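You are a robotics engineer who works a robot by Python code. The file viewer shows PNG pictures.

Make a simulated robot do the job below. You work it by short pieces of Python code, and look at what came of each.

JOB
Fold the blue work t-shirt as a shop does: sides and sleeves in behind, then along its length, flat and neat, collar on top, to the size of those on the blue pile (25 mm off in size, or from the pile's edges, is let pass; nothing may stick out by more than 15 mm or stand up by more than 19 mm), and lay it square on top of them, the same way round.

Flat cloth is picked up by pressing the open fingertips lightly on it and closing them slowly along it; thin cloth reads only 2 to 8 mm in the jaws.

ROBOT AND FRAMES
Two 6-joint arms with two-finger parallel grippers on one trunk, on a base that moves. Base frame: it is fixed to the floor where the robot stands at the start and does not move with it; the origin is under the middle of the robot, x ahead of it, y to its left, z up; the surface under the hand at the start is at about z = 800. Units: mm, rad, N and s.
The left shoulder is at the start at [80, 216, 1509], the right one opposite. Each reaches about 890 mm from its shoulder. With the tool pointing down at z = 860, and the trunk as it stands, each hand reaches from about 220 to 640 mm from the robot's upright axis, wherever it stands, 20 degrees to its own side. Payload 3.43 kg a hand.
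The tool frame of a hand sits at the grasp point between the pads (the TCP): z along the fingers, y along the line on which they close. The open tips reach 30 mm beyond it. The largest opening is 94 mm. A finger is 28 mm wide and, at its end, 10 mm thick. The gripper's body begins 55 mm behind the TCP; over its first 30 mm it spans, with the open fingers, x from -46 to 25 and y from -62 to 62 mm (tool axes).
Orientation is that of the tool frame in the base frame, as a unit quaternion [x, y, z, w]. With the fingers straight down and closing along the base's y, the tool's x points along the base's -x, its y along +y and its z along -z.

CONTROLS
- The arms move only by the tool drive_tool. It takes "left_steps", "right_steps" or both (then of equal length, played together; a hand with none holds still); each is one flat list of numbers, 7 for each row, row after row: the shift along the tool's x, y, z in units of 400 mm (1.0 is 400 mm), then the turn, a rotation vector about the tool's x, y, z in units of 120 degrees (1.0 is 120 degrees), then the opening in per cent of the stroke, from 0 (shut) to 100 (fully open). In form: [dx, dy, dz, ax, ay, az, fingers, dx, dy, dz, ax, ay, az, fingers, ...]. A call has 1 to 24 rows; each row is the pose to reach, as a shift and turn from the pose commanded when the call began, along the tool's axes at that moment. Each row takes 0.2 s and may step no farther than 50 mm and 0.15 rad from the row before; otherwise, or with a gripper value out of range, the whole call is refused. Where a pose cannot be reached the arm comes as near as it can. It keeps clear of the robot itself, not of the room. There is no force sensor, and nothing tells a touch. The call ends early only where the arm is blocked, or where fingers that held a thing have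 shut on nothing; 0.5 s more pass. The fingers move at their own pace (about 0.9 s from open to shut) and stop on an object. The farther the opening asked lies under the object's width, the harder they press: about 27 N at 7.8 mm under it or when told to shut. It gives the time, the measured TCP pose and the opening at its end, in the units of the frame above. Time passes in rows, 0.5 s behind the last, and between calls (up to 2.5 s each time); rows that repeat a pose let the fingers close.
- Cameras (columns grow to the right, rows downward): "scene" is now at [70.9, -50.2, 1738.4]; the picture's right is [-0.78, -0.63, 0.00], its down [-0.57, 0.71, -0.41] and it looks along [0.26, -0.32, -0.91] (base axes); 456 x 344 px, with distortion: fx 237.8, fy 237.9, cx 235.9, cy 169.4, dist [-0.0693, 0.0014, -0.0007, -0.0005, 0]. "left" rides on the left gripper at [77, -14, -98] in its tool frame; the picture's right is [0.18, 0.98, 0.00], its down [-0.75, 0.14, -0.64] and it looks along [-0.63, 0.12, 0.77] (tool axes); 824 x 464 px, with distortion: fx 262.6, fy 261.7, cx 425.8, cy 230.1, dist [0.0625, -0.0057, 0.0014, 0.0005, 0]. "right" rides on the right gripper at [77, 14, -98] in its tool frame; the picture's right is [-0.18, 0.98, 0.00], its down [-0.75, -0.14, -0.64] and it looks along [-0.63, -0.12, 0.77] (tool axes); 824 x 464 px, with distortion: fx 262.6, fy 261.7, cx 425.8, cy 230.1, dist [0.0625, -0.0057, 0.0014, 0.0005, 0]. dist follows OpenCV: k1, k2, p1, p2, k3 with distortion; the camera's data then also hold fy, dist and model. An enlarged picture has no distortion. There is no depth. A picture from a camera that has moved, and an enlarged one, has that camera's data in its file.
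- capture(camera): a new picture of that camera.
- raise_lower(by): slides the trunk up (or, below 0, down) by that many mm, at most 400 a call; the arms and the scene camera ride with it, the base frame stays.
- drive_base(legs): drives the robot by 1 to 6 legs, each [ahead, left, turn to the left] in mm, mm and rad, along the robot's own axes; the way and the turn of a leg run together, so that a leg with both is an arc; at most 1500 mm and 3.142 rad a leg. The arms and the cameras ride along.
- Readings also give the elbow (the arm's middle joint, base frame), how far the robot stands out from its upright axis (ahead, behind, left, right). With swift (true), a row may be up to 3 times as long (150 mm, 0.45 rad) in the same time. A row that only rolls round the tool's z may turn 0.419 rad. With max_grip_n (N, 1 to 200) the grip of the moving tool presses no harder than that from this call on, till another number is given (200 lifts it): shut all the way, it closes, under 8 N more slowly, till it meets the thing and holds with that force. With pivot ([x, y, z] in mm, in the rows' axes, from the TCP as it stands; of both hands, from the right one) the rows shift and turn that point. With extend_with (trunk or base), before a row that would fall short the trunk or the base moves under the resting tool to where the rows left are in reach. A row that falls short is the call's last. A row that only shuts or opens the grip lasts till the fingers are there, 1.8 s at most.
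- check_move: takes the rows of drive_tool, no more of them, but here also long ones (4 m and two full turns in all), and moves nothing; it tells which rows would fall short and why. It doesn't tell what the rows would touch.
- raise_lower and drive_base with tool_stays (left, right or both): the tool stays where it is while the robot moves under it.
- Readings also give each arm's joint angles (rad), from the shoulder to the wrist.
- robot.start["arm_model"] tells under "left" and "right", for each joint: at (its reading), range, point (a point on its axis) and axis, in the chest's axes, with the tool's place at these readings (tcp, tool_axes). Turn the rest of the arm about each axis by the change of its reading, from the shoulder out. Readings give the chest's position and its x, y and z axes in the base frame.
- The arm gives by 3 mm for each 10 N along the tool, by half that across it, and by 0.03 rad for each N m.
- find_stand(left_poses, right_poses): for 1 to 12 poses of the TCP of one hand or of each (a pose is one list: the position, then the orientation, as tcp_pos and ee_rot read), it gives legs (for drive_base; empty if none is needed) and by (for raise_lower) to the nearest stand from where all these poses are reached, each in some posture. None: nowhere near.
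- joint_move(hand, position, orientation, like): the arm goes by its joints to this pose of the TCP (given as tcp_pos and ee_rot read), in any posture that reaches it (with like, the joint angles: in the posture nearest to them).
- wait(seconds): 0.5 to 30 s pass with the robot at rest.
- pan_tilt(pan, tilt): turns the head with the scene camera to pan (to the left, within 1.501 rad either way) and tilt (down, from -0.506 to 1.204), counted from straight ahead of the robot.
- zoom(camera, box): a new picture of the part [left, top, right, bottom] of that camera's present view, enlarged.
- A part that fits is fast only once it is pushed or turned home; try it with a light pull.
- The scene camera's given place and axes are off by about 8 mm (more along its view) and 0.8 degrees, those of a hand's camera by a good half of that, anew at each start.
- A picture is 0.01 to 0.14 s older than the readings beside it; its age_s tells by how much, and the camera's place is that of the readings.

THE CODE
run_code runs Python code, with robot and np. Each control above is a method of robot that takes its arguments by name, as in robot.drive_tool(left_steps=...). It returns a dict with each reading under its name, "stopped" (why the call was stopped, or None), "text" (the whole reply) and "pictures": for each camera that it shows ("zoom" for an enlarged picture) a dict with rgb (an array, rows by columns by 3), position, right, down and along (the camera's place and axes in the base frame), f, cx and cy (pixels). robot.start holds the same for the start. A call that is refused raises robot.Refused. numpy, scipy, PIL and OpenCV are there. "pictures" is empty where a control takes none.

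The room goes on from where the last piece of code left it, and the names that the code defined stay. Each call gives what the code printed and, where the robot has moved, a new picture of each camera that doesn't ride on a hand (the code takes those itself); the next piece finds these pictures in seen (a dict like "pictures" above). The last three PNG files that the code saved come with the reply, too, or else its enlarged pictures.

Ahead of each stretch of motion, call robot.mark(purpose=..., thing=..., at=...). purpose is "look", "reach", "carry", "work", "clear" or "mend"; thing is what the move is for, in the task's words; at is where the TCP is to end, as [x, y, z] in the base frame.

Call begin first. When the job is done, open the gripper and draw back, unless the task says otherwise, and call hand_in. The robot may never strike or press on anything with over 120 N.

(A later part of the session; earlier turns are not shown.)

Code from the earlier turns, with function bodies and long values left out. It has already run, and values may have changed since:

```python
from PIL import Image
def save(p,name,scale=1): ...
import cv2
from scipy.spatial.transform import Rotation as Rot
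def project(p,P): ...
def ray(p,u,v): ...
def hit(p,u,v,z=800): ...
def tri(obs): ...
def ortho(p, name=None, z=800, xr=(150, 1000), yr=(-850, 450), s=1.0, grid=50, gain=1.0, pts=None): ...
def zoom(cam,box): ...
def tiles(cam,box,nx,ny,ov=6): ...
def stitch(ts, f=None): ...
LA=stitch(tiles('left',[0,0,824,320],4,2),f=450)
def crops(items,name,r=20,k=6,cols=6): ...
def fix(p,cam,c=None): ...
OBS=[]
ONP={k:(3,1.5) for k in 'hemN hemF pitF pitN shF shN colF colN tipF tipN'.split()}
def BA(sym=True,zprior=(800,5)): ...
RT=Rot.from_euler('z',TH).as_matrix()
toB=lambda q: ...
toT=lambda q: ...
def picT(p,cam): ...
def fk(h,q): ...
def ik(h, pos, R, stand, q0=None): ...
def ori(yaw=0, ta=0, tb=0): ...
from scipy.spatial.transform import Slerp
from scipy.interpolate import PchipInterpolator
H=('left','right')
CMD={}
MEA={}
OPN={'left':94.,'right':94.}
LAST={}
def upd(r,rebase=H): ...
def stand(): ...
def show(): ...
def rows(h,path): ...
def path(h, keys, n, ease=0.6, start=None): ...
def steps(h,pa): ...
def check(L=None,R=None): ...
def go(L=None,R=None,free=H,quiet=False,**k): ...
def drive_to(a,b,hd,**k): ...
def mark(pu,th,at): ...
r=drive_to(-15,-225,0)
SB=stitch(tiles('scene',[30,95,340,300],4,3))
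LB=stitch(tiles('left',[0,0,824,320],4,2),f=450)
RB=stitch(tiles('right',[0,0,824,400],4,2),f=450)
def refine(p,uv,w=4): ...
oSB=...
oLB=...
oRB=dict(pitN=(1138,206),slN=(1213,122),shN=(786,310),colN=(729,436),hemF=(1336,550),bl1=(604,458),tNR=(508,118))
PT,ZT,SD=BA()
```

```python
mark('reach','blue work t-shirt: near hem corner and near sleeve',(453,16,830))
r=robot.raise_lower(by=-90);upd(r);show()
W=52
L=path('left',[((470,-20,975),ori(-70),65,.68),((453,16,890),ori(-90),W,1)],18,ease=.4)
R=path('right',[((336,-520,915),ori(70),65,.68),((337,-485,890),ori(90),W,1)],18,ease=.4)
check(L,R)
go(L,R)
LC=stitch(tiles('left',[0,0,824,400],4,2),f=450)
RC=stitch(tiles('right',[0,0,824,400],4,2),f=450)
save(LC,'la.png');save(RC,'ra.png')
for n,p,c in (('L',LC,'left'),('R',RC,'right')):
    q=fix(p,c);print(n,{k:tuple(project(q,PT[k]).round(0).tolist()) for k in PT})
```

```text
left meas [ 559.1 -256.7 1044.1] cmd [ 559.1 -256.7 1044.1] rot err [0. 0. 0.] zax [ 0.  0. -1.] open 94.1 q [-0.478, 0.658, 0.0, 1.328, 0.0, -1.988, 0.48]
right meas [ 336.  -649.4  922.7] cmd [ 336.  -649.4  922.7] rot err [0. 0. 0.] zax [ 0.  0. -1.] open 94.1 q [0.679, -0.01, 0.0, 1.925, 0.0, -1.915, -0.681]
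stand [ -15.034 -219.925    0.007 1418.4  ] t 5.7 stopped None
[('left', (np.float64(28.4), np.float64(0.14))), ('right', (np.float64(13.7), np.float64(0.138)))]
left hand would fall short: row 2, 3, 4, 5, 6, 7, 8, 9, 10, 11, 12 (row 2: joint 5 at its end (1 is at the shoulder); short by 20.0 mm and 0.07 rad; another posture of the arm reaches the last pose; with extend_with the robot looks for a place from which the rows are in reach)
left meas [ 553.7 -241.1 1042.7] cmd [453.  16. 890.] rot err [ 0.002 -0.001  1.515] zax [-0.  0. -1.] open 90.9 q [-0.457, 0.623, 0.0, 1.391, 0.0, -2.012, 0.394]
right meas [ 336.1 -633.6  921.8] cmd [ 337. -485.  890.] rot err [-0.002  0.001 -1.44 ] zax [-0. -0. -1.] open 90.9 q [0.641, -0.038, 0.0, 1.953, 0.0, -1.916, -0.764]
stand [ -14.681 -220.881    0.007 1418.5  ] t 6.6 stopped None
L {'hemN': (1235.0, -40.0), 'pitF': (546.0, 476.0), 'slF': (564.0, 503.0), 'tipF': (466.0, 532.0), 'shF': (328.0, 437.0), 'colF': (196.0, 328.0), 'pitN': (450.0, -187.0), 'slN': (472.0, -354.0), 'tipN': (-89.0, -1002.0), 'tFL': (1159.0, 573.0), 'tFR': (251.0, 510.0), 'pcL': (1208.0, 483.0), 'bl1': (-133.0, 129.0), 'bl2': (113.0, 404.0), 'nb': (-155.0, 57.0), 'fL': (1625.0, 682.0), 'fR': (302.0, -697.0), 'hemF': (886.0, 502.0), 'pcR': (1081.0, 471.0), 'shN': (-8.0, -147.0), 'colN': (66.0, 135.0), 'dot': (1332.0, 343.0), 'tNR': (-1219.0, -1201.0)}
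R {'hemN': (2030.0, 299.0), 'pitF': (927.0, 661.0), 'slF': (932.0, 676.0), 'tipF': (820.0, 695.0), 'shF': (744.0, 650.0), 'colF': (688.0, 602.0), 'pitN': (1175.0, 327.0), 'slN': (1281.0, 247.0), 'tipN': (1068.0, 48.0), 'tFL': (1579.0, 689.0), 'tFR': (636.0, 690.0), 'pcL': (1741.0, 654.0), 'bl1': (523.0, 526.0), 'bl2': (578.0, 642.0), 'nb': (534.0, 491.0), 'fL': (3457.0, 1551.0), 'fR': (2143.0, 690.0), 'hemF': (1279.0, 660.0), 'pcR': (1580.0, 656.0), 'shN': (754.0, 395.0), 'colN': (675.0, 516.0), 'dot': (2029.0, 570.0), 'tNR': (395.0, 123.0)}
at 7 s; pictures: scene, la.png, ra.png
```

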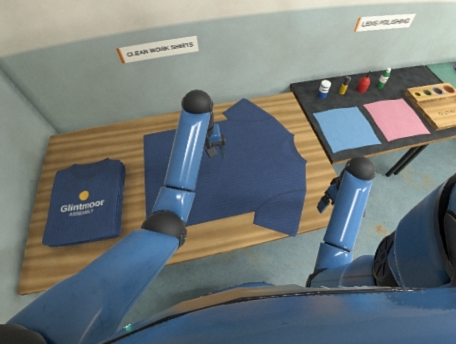

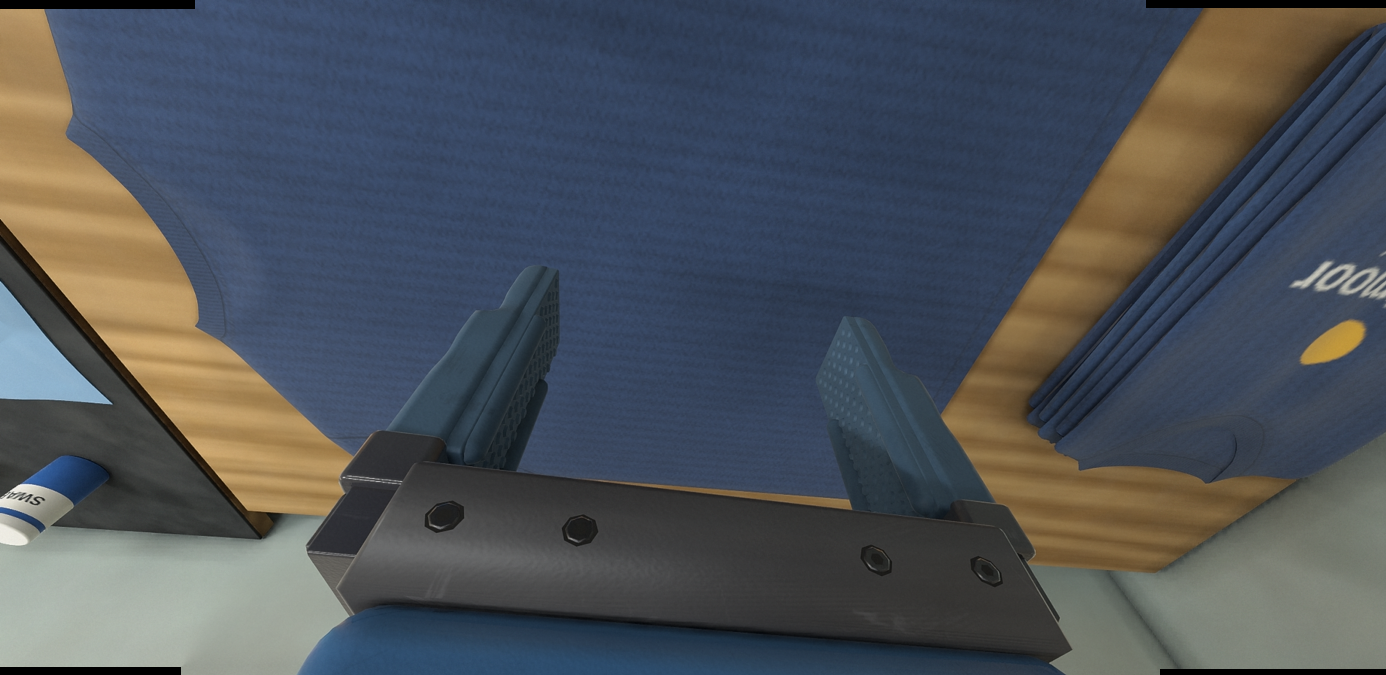

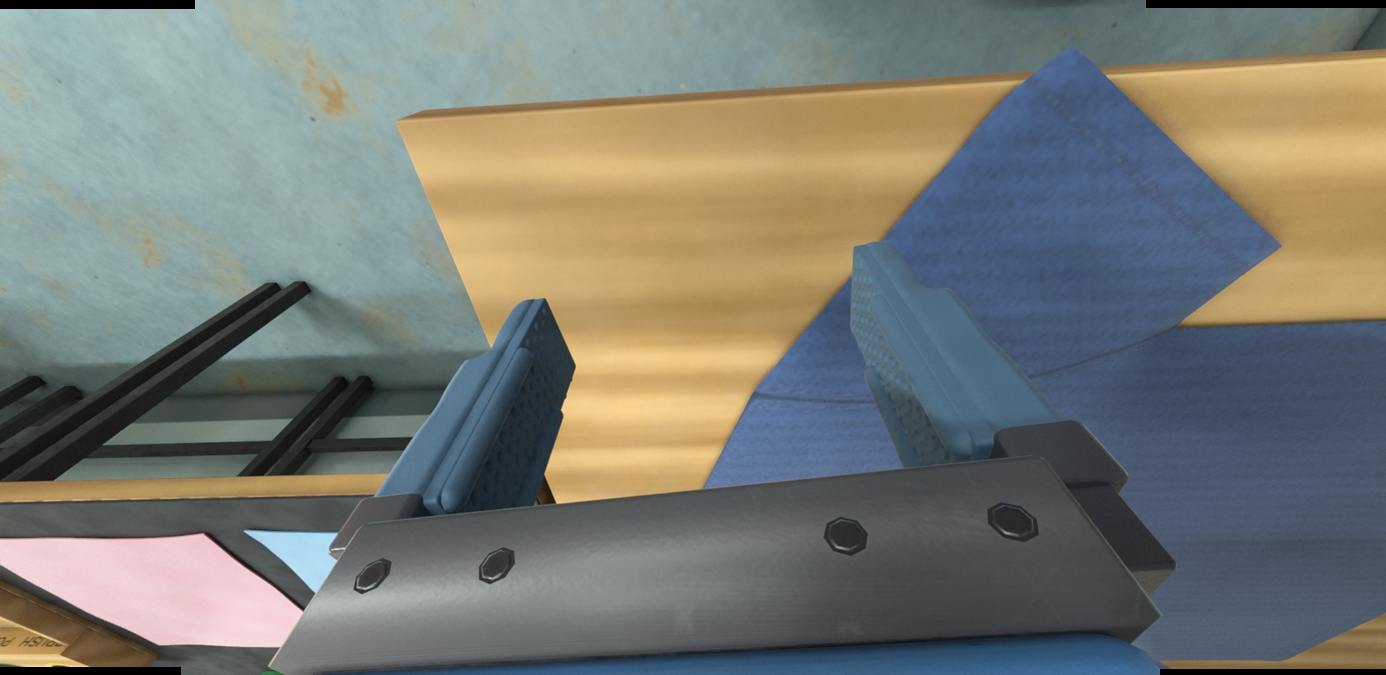

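```python
OPN.update(left=90.9,right=90.9)
def ok(L=None,R=None):
    kw={h+'_steps':rows(h,pa) for h,pa in(('left',L),('right',R)) if pa}
    t=robot.check_move(**kw)['text'];st=[(h,)+tuple(map(float,steps(h,pa))) for h,pa in(('left',L),('right',R)) if pa]
    print(st,t[:700])
    return 'would fall short' not in t and all(s[1]<49.5 and s[2]<.149 for s in st)
for k,v in dict(tipN=(1073,46),slN=(1281,246),pitN=(1178,326),shN=(753,395),tNR=(396,123),hemF=(1283,660)).items(): OBS.append(('right',RC,k,*v,1.2))
for k,v in dict(colN=(65,134),colF=(196,327),bl2=(113,404),pcR=(1080,470),pcL=(1205,483),dot=(1333,342),tFL=(1159,573)).items(): OBS.append(('left',LC,k,*v,1.2))
PT,ZT,SD=BA()
L=path('left',[((545,-185,985),ori(-12),84,.25),((480,-20,915),ori(-70),62,.72),((453,16,890),ori(-90),W,1)],18,ease=.4)
R=path('right',[((336,-520,905),ori(70),65,.68),((337,-485,890),ori(90),W,1)],18,ease=.4)
if ok(L,R):
    go(L,R)
    LD=stitch(tiles('left',[0,0,824,400],4,2),f=450)
    RD=stitch(tiles('right',[0,0,824,400],4,2),f=450)
    save(LD,'la.png');save(RD,'ra.png')
    for n,p,c in (('L',LD,'left'),('R',RD,'right')):
        q=fix(p,c);print(n,{k:tuple(project(q,PT[k]).round(0).tolist()) for k in PT})
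```

```text
cost 35.89396674979072 zt 802.4507022754275 +- 2.2167196893947745
scene [-4.  -8.7 -8.5] [-0.55 -0.96 -0.31]
left [ 1.4  0.9 -1.9] [ 0.61 -0.64  0.24]
right [0.1 5.8 7.9] [ 0.03 -0.76 -0.49]
[('left', 36.4, 0.167), ('right', 12.3, 0.124)] every row is in reach
at 7 s; pictures: scene
```

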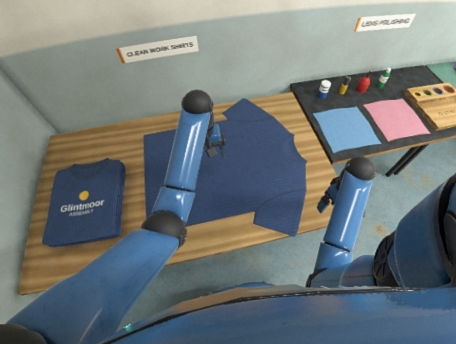

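```python
L=path('left',[((545,-185,985),ori(-18),84,.25),((480,-20,915),ori(-68),62,.72),((453,16,890),ori(-90),W,1)],18,ease=.3)
R=path('right',[((336,-520,905),ori(70),65,.68),((337,-485,890),ori(90),W,1)],18,ease=.3)
if ok(L,R):
    go(L,R)
    LD=stitch(tiles('left',[0,0,824,400],4,2),f=450)
    RD=stitch(tiles('right',[0,0,824,400],4,2),f=450)
    save(LD,'la.png');save(RD,'ra.png')
    for n,p,c in (('L',LD,'left'),('R',RD,'right')):
        q=fix(p,c);print(n,{k:tuple(project(q,PT[k]).round(0).tolist()) for k in PT})
```

```text
[('left', 33.9, 0.133), ('right', 11.4, 0.115)] every row is in reach
left meas [452.5  15.9 888.3] cmd [453.  16. 890.] rot err [-0.004 -0.002 -0.001] zax [ 0. -0. -1.] open 52.9 q [0.045, 0.094, 0.0, 1.693, 0.003, -1.785, -1.623]
right meas [ 336.1 -484.4  890. ] cmd [ 337. -485.  890.] rot err [ 0.002 -0.004  0.001] zax [ 0.  0. -1.] open 51.0 q [0.188, -0.223, 0.0, 2.03, 0.002, -1.803, -1.754]
stand [ -15.018 -220.023    0.007 1418.4  ] t 10.9 stopped None
L {'hemN': (617.0, 180.0), 'pitF': (1054.0, 663.0), 'slF': (1106.0, 661.0), 'tipF': (1085.0, 703.0), 'shF': (917.0, 722.0), 'colF': (810.0, 729.0), 'pitN': (586.0, 628.0), 'slN': (536.0, 617.0), 'tipN': (463.0, 664.0), 'tFL': (nan, nan), 'tFR': (961.0, 751.0), 'pcL': (115314.0, -66582.0), 'bl1': (698.0, 745.0), 'bl2': (845.0, 754.0), 'nb': (674.0, 736.0), 'fL': (nan, nan), 'fR': (499.0, 906.0), 'hemF': (1610.0, 360.0), 'pcR': (2458.0, -177.0), 'shN': (613.0, 704.0), 'colN': (705.0, 722.0), 'dot': (6308.0, -5039.0), 'tNR': (499.0, 728.0)}
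R {'hemN': (709.0, 676.0), 'pitF': (-52.0, 511.0), 'slF': (-73.0, 533.0), 'tipF': (-454.0, 420.0), 'shF': (-689.0, 171.0), 'colF': (-879.0, -153.0), 'pitN': (596.0, 431.0), 'slN': (680.0, 446.0), 'tipN': (826.0, 184.0), 'tFL': (445.0, 767.0), 'tFR': (-2455.0, -398.0), 'pcL': (511.0, 772.0), 'bl1': (-5655.0, -4972.0), 'bl2': (-4320.0, -1746.0), 'nb': (-2970.0, -3140.0), 'fL': (460.0, 1187.0), 'fR': (604.0, 891.0), 'hemF': (337.0, 693.0), 'pcR': (467.0, 753.0), 'shN': (186.0, -130.0), 'colN': (-524.0, -349.0), 'dot': (602.0, 770.0), 'tNR': (-270.0, -24544.0)}
at 11 s; pictures: scene, la.png, ra.png
```

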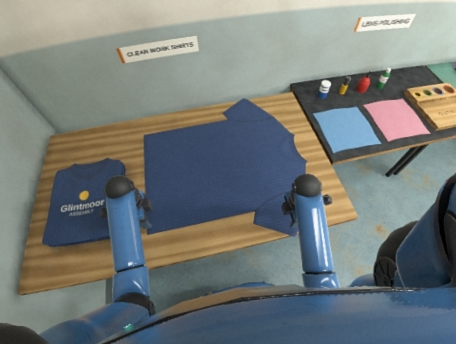

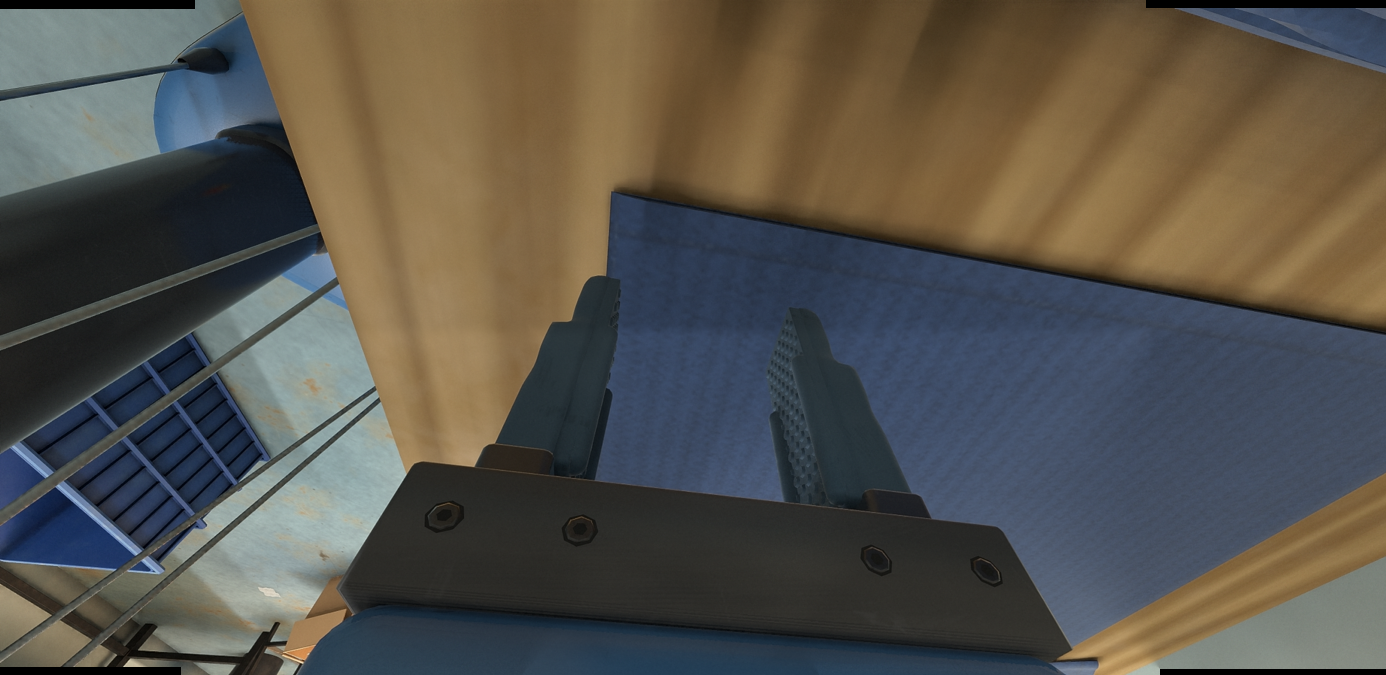

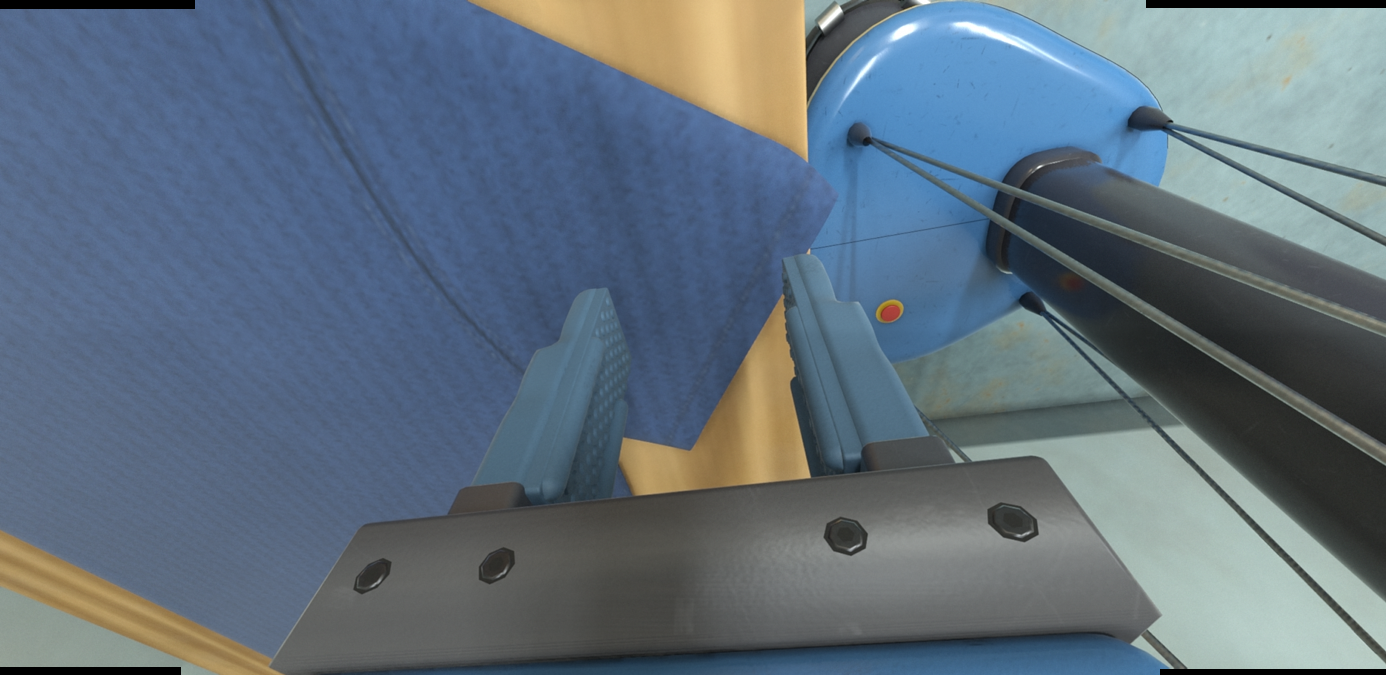

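```python
for k,v in dict(tipN=(837,197),slN=(691,451)).items(): OBS.append(('right',RD,k,*v,2))
for k,v in dict(hemN=(612,191.5)).items(): OBS.append(('left',LD,k,*v,2))
ONP['tipN']=(1,3)
PT,ZT,SD=BA(zprior=(800,8))
for k in ('hemN','tipN','slN','pitN','tNR','hemF','tipF','dot'): print(k,toT(PT[k]).round(1),SD[k].round(1))
l=picT(LD,'left');r_=picT(RD,'right')
print('table edge',hit(r_,806,50,ZT),hit(r_,808,450,ZT),hit(l,245,15,ZT),hit(l,405,465,ZT))
for z in (250,300,350): print(z,'anchor FR',hit(r_,860,135,z).round(),'rear R',hit(r_,1145,118,z).round(),'rear L',hit(r_,1030,301,z).round(),'L cam',hit(l,210,62,z).round(),'estop',hit(r_,890,311,z).round())
print(tri([(r_,1145,118),(l,999,999)][:1]*1+[(l,210,62)]),tri([(r_,1030,301),(l,210,62)]))
# planes through the right camera and the front stays
def plane(p,a,b):
    n=np.cross(ray(p,*a),ray(p,*b));n/=np.linalg.norm(n);return n,n@p['position']
print(plane(r_,(872,141),(1386,325)),plane(r_,(872,143),(1386,455)))
for a,b in [((318,230),(0,340)),((336,282),(0,515)),((375,390),(0,655)),((380,400),(68,668))]: print(plane(l,a,b))
ortho(l,'o1.png',z=ZT+2,xr=(380,540),yr=(-80,120),s=4,grid=10,pts=[(453-26,16),(453+26,16)])
ortho(r_,'o2.png',z=ZT+2,xr=(270,430),yr=(-580,-340),s=4,grid=10,pts=[(337-26,-485),(337+26,-485)])
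```

```text
cost 42.71825804977211 zt 805.1885236768792 +- 2.1274822138005054
scene [ -4.  -8. -11.] [-0.64 -0.87 -0.25]
left [ 0.8 -0.3 -6.5] [ 0.73 -0.63  0.32]
right [-0.   3.6  2.9] [-0.01 -0.84 -0.47]
hemN [416.   37.4 807.5] [0.9 0.8 2.4]
tipN [ 282.2 -492.   808.4] [0.6 0.6 2.2]
slN [ 366.5 -357.5  809.4] [0.6 0.7 2.1]
pitN [ 412.1 -376.7  808.1] [0.7 0.7 2.1]
tNR [ 293.4 -761.   805.3] [0.7 1.  2.3]
hemF [905.6  37.8 810.2] [1.4 1.  2.3]
tipF [1040.9 -491.8  808.1] [1.9 1.7 2.5]
dot [610.1 263.9 854.1] [1.4 1.7 2.5]
table edge [ 291.89506919 -539.32112188  805.18852368] [ 296.13222892 -341.6034703   805.18852368] [296.94946473  71.10460374 805.18852368] [ 297.18549095 -152.39994257  805.18852368]
250 anchor FR [ 126. -369.  250.] rear R [-266. -319.  250.] rear L [-192.  -34.  250.] L cam [-196.  -67.  250.] estop [ 57. -56. 250.]
300 anchor FR [ 139. -382.  300.] rear R [-226. -335.  300.] rear L [-157.  -69.  300.] L cam [-153.  -56.  300.] estop [ 75. -90. 300.]
350 anchor FR [ 152. -395.  350.] rear R [-186. -351.  350.] rear L [-122. -105.  350.] L cam [-110.  -45.  350.] estop [  93. -124.  350.]
(array([-618.26249631, -171.9132077 , -217.96260129]), [np.float64(16.558743259137945), np.float64(16.558743259137703)]) (array([-165.87310604,  -59.40257969,  285.83241096]), [np.float64(0.6186847554114467), np.float64(0.6186847554114993)])
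(array([0.45454631, 0.88426981, 0.10702595]), np.float64(-240.5958203342862)) (array([0.59233018, 0.80424899, 0.04825478]), np.float64(-209.66996756000316))
(array([-0.44146542,  0.88880023, -0.12305456]), np.float64(-229.60844441891513))
(array([-0.62515118,  0.78007561, -0.02584652]), np.float64(-224.37888748562938))
(array([-0.67078079,  0.71440566, -0.19919261]), np.float64(-422.4661926159604))
(array([-0.72721976,  0.67158417, -0.14186658]), np.float64(-394.56783809798776))
at 11 s; pictures: o1.png, o2.png
```

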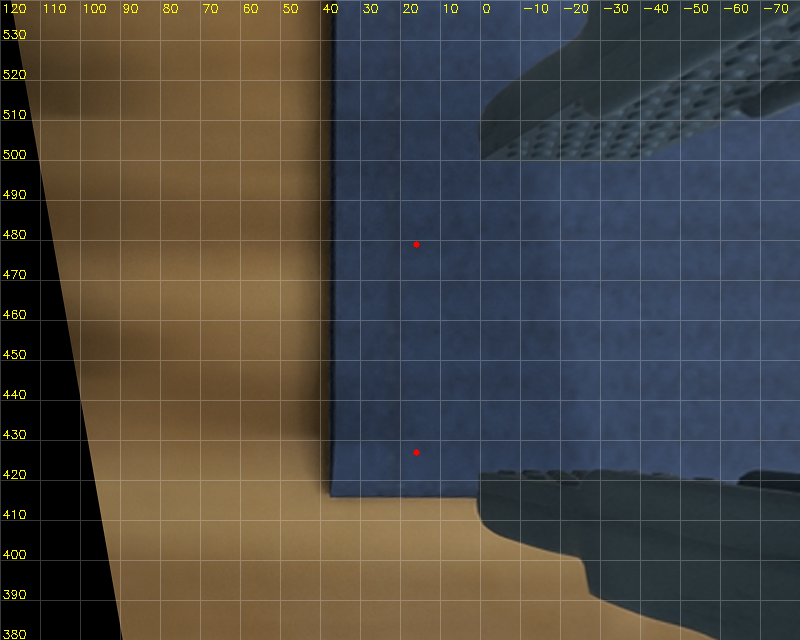

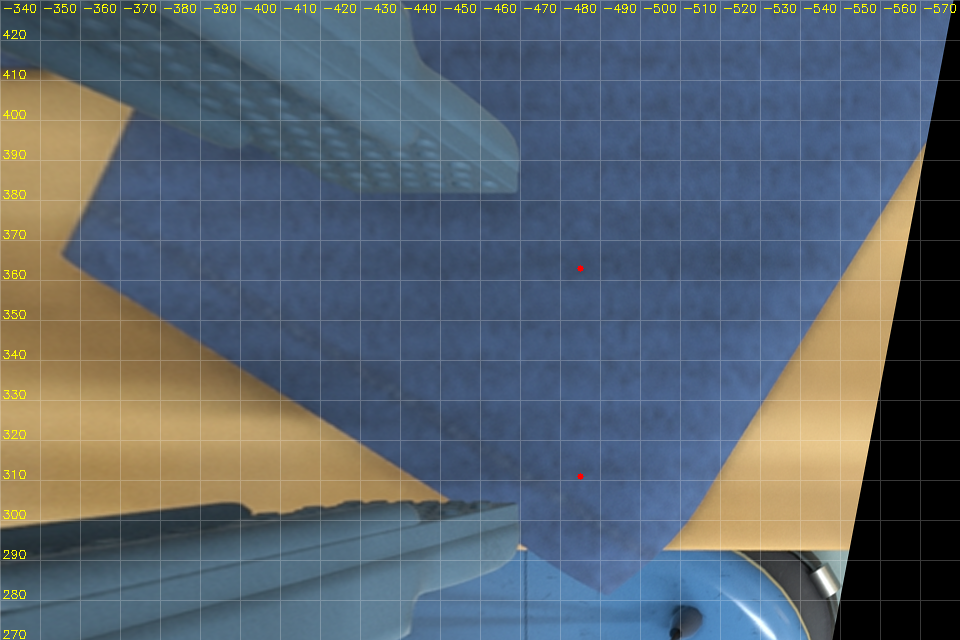

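```python
def snap(name,box=(250,60,600,300),cams=H):
    zs=[zoom(c,box) for c in cams]
    Image.fromarray(np.hstack([z['rgb'] for z in zs])).save(name);return zs
OPN.update(left=52,right=52)
L=path('left',[((451,18,834),ori(-90),W)],6,ease=.9)
R=path('right',[((335,-487,834),ori(90),W)],6,ease=.9)
if ok(L,R):
    go(L,R,free=())
    zs=snap('h.png')
```

```text
[('left', 15.8, 0.001), ('right', 16.3, 0.001)] every row is in reach
left meas [450.9  18.7 834.3] cmd [451.  18. 834.] rot err [-0.004 -0.002  0.008] zax [ 0. -0. -1.] open 52.1 q [0.052, 0.089, 0.0, 1.532, 0.003, -1.618, -1.623]
right meas [ 334.7 -486.8  834.1] cmd [ 335. -487.  834.] rot err [0.004 0.005 0.001] zax [-0.  0. -1.] open 51.0 q [0.199, -0.225, 0.0, 1.855, 0.002, -1.637, -1.765]
stand [ -15.232 -219.956    0.007 1418.5  ] t 13.2 stopped None
at 13 s; pictures: scene, h.png
```

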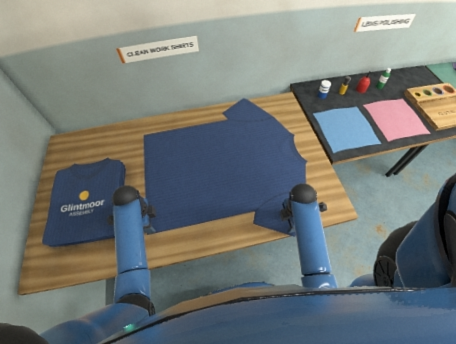

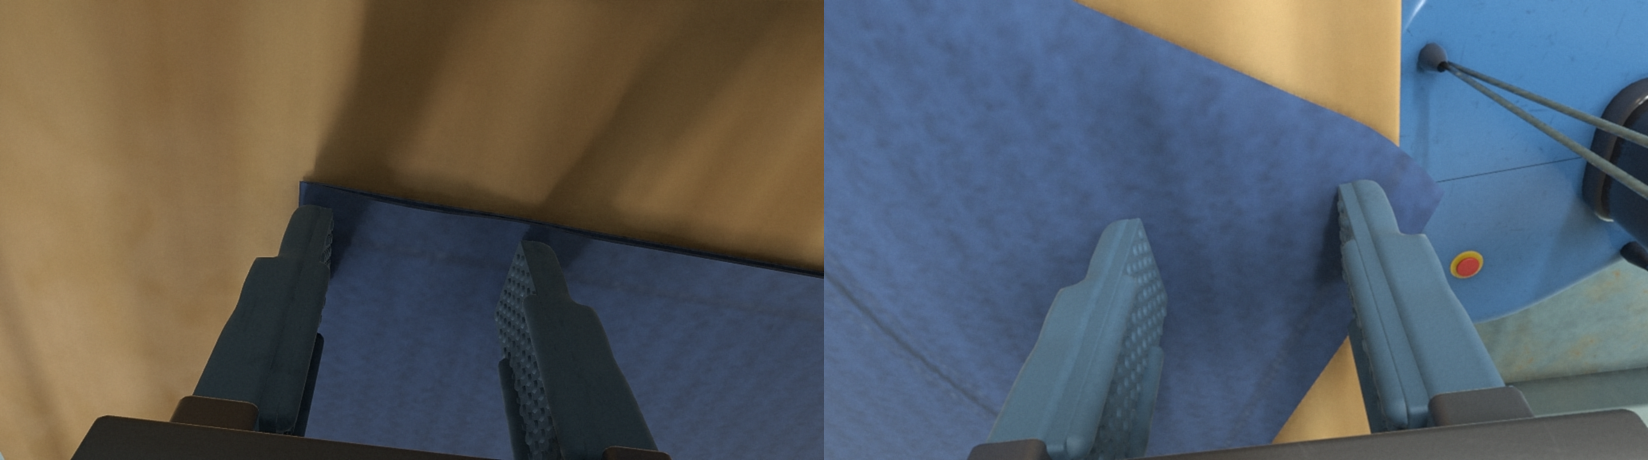

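```python
L=path('left',[((451,18,831),ori(-90),W)],1);R=path('right',[((335,-487,831),ori(90),W)],1)
go(L,R,free=());zs=snap('h.png')
```

```text
left meas [450.7  18.8 832.7] cmd [451.  18. 831.] rot err [-0.003 -0.003  0.008] zax [ 0. -0. -1.] open 52.1 q [0.052, 0.089, 0.0, 1.524, 0.003, -1.609, -1.623]
right meas [ 334.7 -486.7  832.7] cmd [ 335. -487.  831.] rot err [0.003 0.003 0.001] zax [-0.  0. -1.] open 51.0 q [0.199, -0.223, 0.0, 1.85, 0.002, -1.63, -1.765]
stand [ -16.167 -219.799    0.007 1418.7  ] t 13.7 stopped None
at 14 s; pictures: scene, h.png
```

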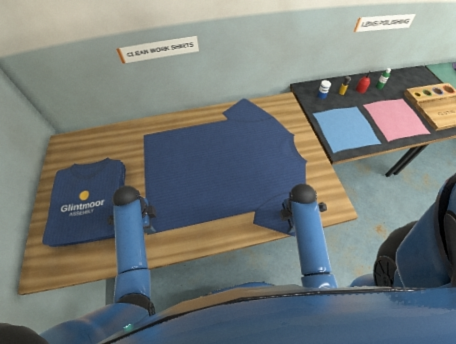

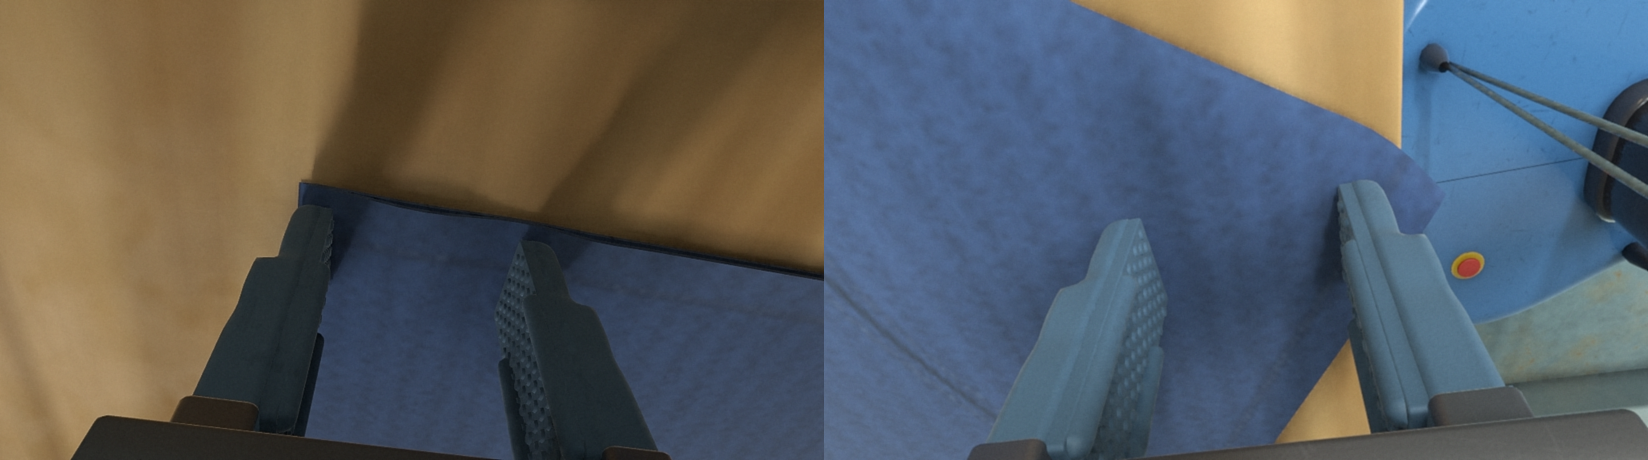

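```python
mark('work','blue work t-shirt: pinch the near hem corner and sleeve',(451,18,831))
ops=[46,40,34,28,22,16,10,0,0]
L=[(np.array([451,18,831.]),ori(-90),o) for o in ops];R=[(np.array([335,-487,831.]),ori(90),o) for o in ops]
r=go(L,R,free=());zs=snap('h.png',box=(200,20,650,300))
```

```text
left meas [451.5  18.5 833. ] cmd [451.  18. 831.] rot err [0.004 0.002 0.006] zax [-0.  0. -1.] open 3.8 q [0.049, 0.093, 0.0, 1.52, -0.003, -1.614, -1.62]
right meas [ 335.1 -486.9  832.7] cmd [ 335. -487.  831.] rot err [ 0.    -0.003  0.006] zax [ 0.  0. -1.] open 3.6 q [0.197, -0.227, 0.0, 1.854, 0.0, -1.621, -1.768]
stand [ -15.84  -219.95     0.007 1418.5  ] t 17.9 stopped None
at 18 s; pictures: scene, h.png
```

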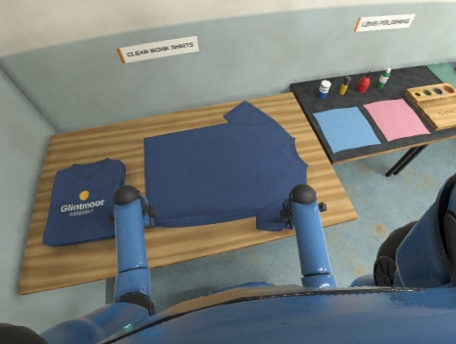

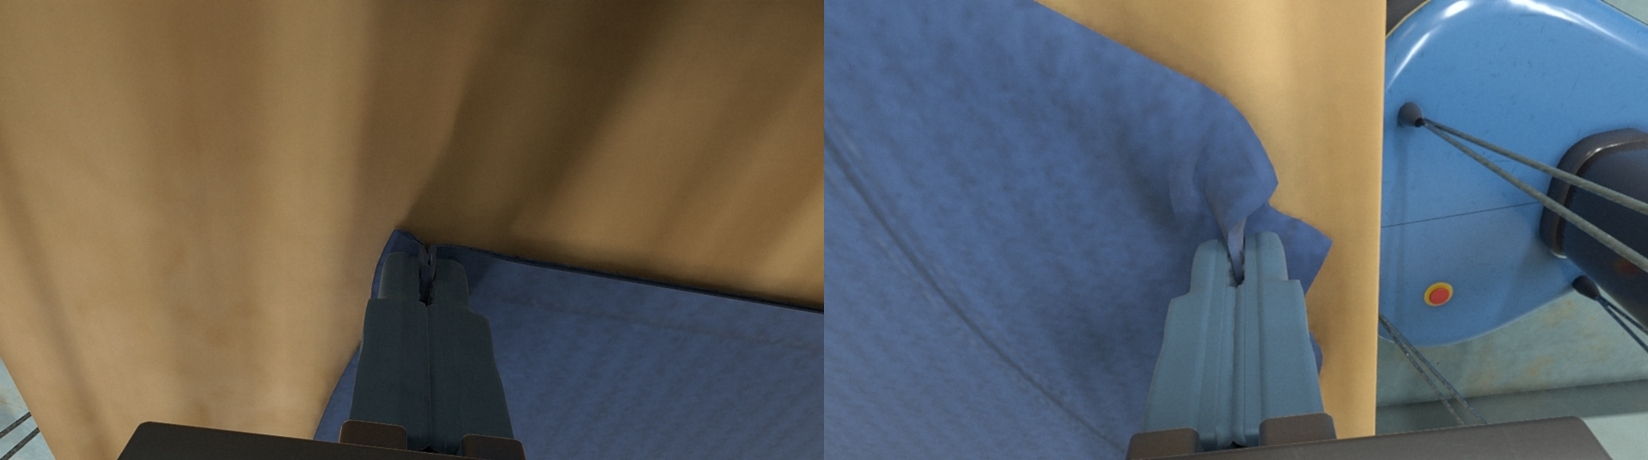

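```python
mark('work','blue work t-shirt: draw it nearer by the near side',(285,18,865))
L=path('left',[((440,18,846),ori(-90),0,.15),((285,18,865),ori(-90),0,1)],12,ease=.8)
R=path('right',[((324,-487,846),ori(90),0,.15),((169,-487,875),ori(90),0,1)],12,ease=.8)
if ok(L,R):
    go(L,R)
    def look(name='o1.png',box=(95,85,365,275),z=806,xr=(150,950),yr=(-760,120),s=1.3,nx=3,ny=2,grid=50):
        S=stitch(tiles('scene',box,nx,ny));ortho(picT(S,'scene'),name,z=z,xr=xr,yr=yr,s=s,grid=grid,gain=1.25);return S
    S=look();zs=snap('h.png',box=(0,0,824,464))
```

```text
[('left', 27.4, 0.0), ('right', 27.6, 0.0)] right hand would fall short: row 8, 9, 10, 11, 12 (row 8: the arm would meet the robot's body; short by 7.0 mm and 0.0 rad; no clear posture reaches the last pose from here; it does with the base -100.0 mm ahead and 0.0 to the left; it does with the tool turned by [-0.262, 0.035, 0.0] rad about the base axes; with extend_with the robot looks for a place from which the rows are in reach)
at 18 s; pictures: scene
```

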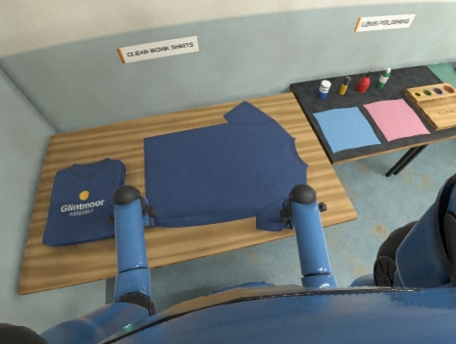

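```python
def look(name='o1.png',box=(95,85,365,275),z=806,xr=(150,950),yr=(-760,120),s=1.3,nx=3,ny=2,grid=50):
    S=stitch(tiles('scene',box,nx,ny));ortho(picT(S,'scene'),name,z=z,xr=xr,yr=yr,s=s,grid=grid,gain=1.25);return S
done=False
for ta in (-12,-18,-24):
    # the finger ends (30 mm beyond the TCP) are what counts
    def tip(a,b,z,R): return np.array([a,b,z])-30*R[:,2]
    RL=ori(-90,ta);RR=ori(90,ta)
    L=path('left',[((440,18,846),ori(-90),0,.15),(tip(285,18,835,RL),RL,0,1)],12,ease=.8)
    R=path('right',[((324,-487,846),ori(90),0,.15),(tip(169,-487,845,RR),RR,0,1)],12,ease=.8)
    if ok(L,R):
        print(ta);go(L,R);done=True;break
if done: S=look();zs=snap('h.png',box=(0,0,824,464))
```

```text
[('left', 26.2, 0.036), ('right', 26.3, 0.036)] right hand would fall short: row 10, 11, 12 (row 10: the arm would meet the robot's body; short by 3.0 mm and 0.0 rad; no clear posture reaches the last pose from here; it does with the base -71.0 mm ahead and 71.0 to the left; it does with the tool turned by [-0.209, -0.157, 0.035] rad about the base axes; with extend_with the robot looks for a place from which the rows are in reach)
[('left', 25.6, 0.054), ('right', 25.7, 0.054)] every row is in reach
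-18
left meas [294.   17.8 863.3] cmd [294.3  18.  863.5] rot err [ 0.002 -0.001  0.006] zax [-0.31  0.   -0.95] open 3.8 q [0.066, -0.171, 0.0, 1.868, -0.024, -2.009, -1.648]
right meas [ 177.5 -487.3  873.7] cmd [ 178.3 -487.   873.5] rot err [-0.     0.001  0.002] zax [-0.31 -0.   -0.95] open 3.4 q [0.298, -0.487, 0.0, 2.136, -0.096, -1.95, -1.885]
stand [ -15.33  -219.971    0.007 1418.5  ] t 20.8 stopped None
at 21 s; pictures: scene, o1.png, h.png
```

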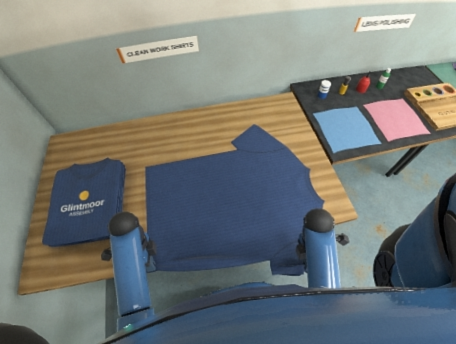

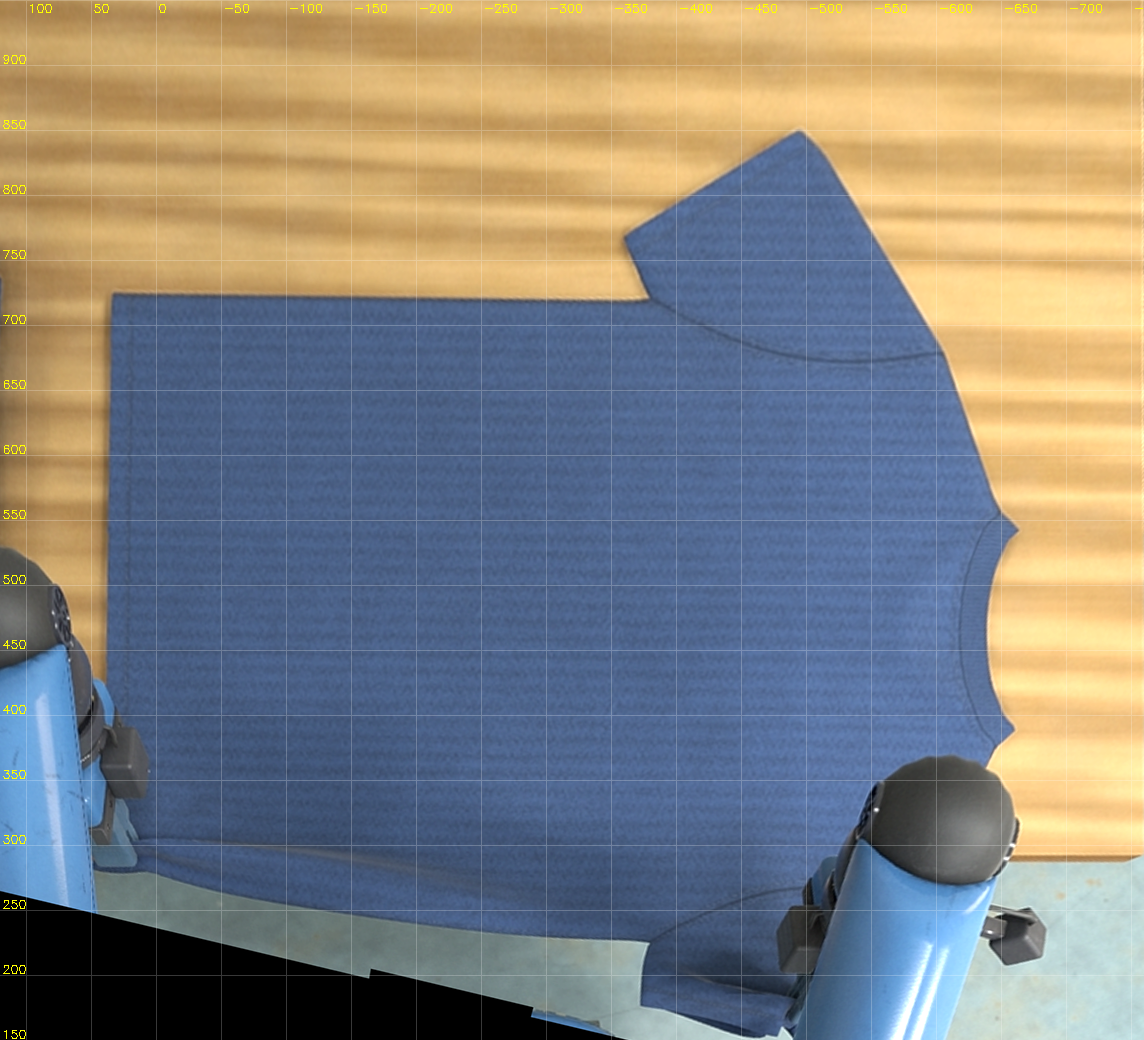

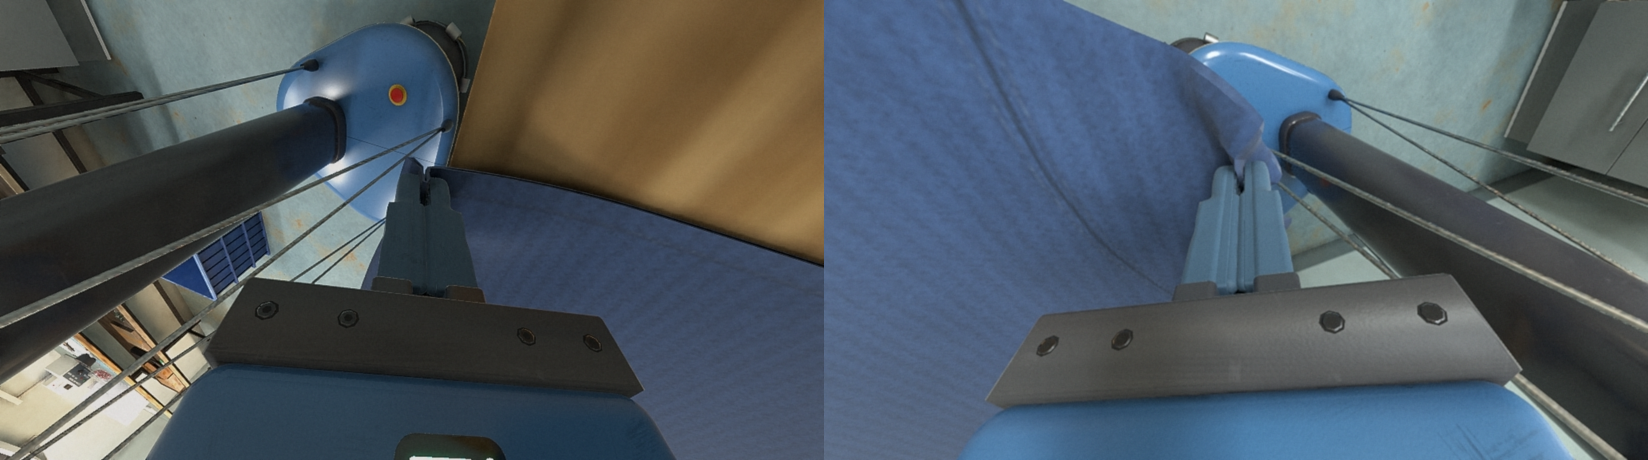

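```python
def K(h,a,b,z,ta,o,t=None,yaw=None,tb=0):
    R=ori((-90 if h=='left' else 90) if yaw is None else yaw,ta,tb)
    k=(np.array([a,b,z],float)-30*R[:,2],R,o)
    return k if t is None else k+(t,)
mark('work','blue work t-shirt: fold the near side and sleeve in',(379,18,850))
L=path('left',[K('left',300,18,848,-14,0,.45),K('left',368,18,885,-14,0,1)],12,ease=.6)
R=path('right',[K('right',245,-487,915,-12,0,.45),K('right',385,-487,992,-6,0,1)],12,ease=.6)
if ok(L,R):
    go(L,R)
    S=stitch(tiles('scene',(110,150,365,300),3,2));save(S,'s.png');zs=snap('h.png',box=(0,0,824,464))
```

```text
[('left', 16.3, 0.018), ('right', 34.6, 0.029)] left hand would fall short: row 7, 8, 9, 10, 11, 12 (row 7: joint 5 at its end (1 is at the shoulder); short by 7.0 mm and 0.0 rad; the last pose is in reach with the trunk moved by 50.0 mm; with extend_with the robot looks for a place from which the rows are in reach)
right hand would fall short: row 4, 5, 6, 7, 8, 9, 10, 11, 12 (row 4: joint 5 at its end (1 is at the shoulder); short by 23.0 mm and 0.017 rad; no clear posture reaches the last pose from here; it does with the base -212.0 mm ahead and -212.0 to the left; it does with the tool turned by [-0.087, -0.524, 0.0] rad about the base axes; with extend_with the robot looks for a place from which the rows are in reach)
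at 21 s; pictures: scene
```

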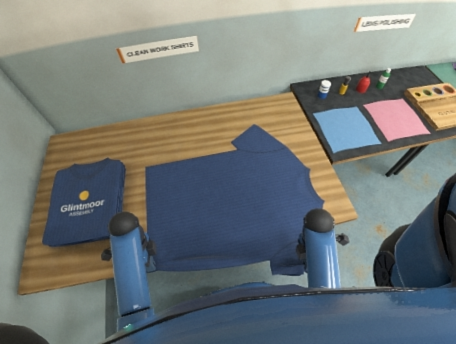

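```python
def tilt_range(h,a,b,z,st,yaw=None,tas=range(-50,55,5)):
    g=[]
    for ta in tas:
        p,R,_=K(h,a,b,z,ta,0,yaw=yaw);q,e,_=ik(h,p,R,st,q0=LAST[h+'_joint angles'])
        if e<.5 and abs(q[5])<1.99: g.append(ta)
    return (min(g),max(g)) if g else None
for cz in (1418,1460,1500):
    st=stand();st[3]=cz
    print(cz,[tilt_range('left',*p,st) for p in[(300,18,848),(368,18,885),(379,18,822)]],[tilt_range('right',*p,st) for p in[(245,-487,915),(385,-487,992),(430,-487,900),(488,-487,822)]])
```

```text
1418 [(-10, 50), (-5, 50), (-20, 50)] [(0, 40), (15, 50), (0, 50), (-30, 50)]
1460 [(-20, 50), (-15, 50), (-45, 50)] [(-10, 40), (10, 50), (-50, 50), (-25, 50)]
1500 [(-35, 50), (-25, 50), (-40, 50)] [(-15, 40), (0, 50), (-40, 50), (-20, 50)]
at 21 s; pictures: none, as the robot has not moved
```

```python
r=robot.raise_lower(by=42,tool_stays='both');upd(r);show()
L=path('left',[K('left',300,18,848,-14,0,.45),K('left',368,18,885,-12,0,1)],12,ease=.6)
R=path('right',[K('right',245,-487,915,-5,0,.45),K('right',385,-487,992,12,0,1)],12,ease=.6)
if ok(L,R):
    go(L,R)
    S=stitch(tiles('scene',(110,150,365,300),3,2));save(S,'s.png');zs=snap('h.png',box=(0,0,824,464))
```

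```text
left meas [294.6  17.7 863.4] cmd [294.6  17.7 863.4] rot err [0. 0. 0.] zax [-0.31 -0.   -0.95] open 3.8 q [0.066, -0.164, 0.0, 1.73, -0.023, -1.878, -1.644]
right meas [ 178.6 -487.3  873.9] cmd [ 178.6 -487.3  873.9] rot err [0. 0. 0.] zax [-0.31 -0.   -0.95] open 3.4 q [0.297, -0.473, 0.0, 1.995, -0.091, -1.826, -1.871]
stand [ -15.018 -220.023    0.007 1460.6  ] t 22.3 stopped None
[('left', 16.1, 0.018), ('right', 33.4, 0.071)] every row is in reach
left meas [374.   17.8 914.4] cmd [374.2  18.  914.3] rot err [-0.002 -0.002 -0.   ] zax [-0.21 -0.   -0.98] open 3.8 q [0.054, -0.007, 0.0, 1.749, -0.012, -1.95, -1.635]
right meas [ 379.1 -486.6 1021.1] cmd [ 378.8 -487.  1021.3] rot err [0.004 0.001 0.   ] zax [ 0.21  0.   -0.98] open 3.4 q [0.197, -0.154, 0.0, 2.243, 0.045, -1.885, -1.744]
stand [ -15.429 -219.987    0.007 1460.1  ] t 25.6 stopped None
at 27 s; pictures: scene, s.png, h.png
```

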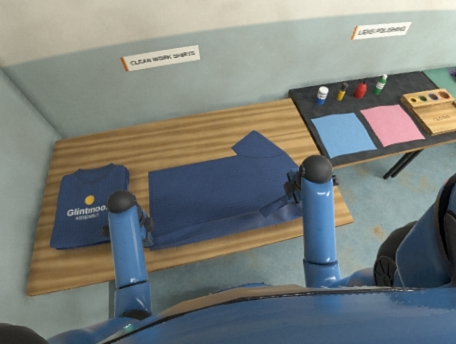

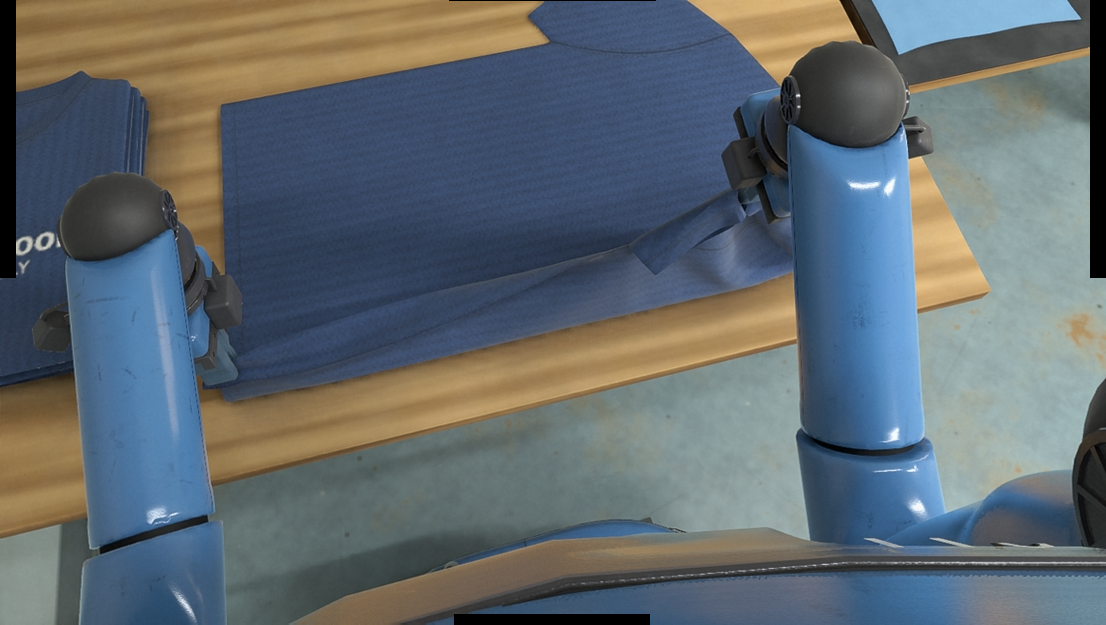

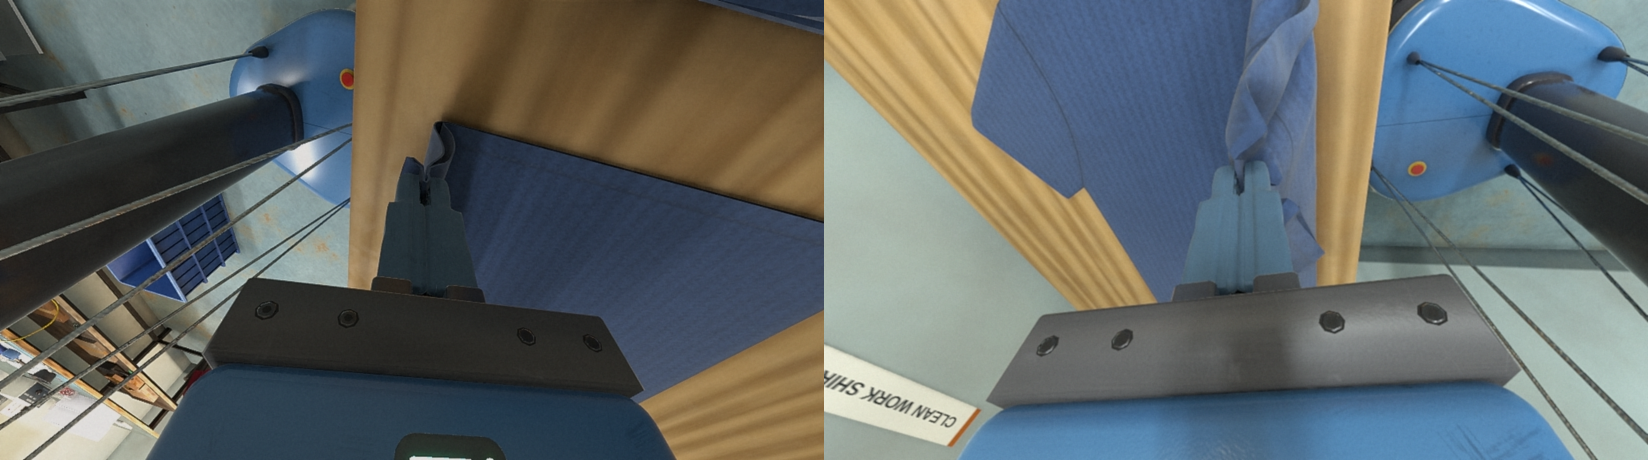

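```python
s_=picT(S,'scene');print('far hem',hit(s_,221,104,806),'far pit',hit(s_,550,42,806))
L=path('left',[K('left',372,18,855,-24,0,.5),K('left',381,18,824,-40,0,1)],12,ease=.6)
R=path('right',[K('right',432,-487,905,-6,0,.5),K('right',488,-487,826,-25,0,1)],12,ease=.6)
if ok(L,R):
    go(L,R)
    S=look(box=(110,115,365,290));save(S,'s.png');zs=snap('h.png',box=(100,0,724,350))
```

```text
far hem [724.89242453  33.15296017 806.        ] far pit [ 719.83994219 -378.32340949  806.        ]
[('left', 9.6, 0.073), ('right', 27.2, 0.087)] every row is in reach
left meas [399.9  18.3 847.3] cmd [400.3  18.  847. ] rot err [-0.     0.003 -0.   ] zax [-0.64  0.   -0.76] open 3.8 q [0.04, 0.424, 0.0, 0.806, -0.033, -1.93, -1.618]
right meas [ 499.9 -487.7  853.1] cmd [ 500.7 -487.   853.2] rot err [-0.005  0.001  0.002] zax [-0.42 -0.01 -0.91] open 3.4 q [0.105, 0.614, 0.0, 0.597, -0.049, -1.646, -1.663]
stand [ -15.725 -220.034    0.007 1460.1  ] t 29.7 stopped None
at 30 s; pictures: scene, o1.png, s.png, h.png
```

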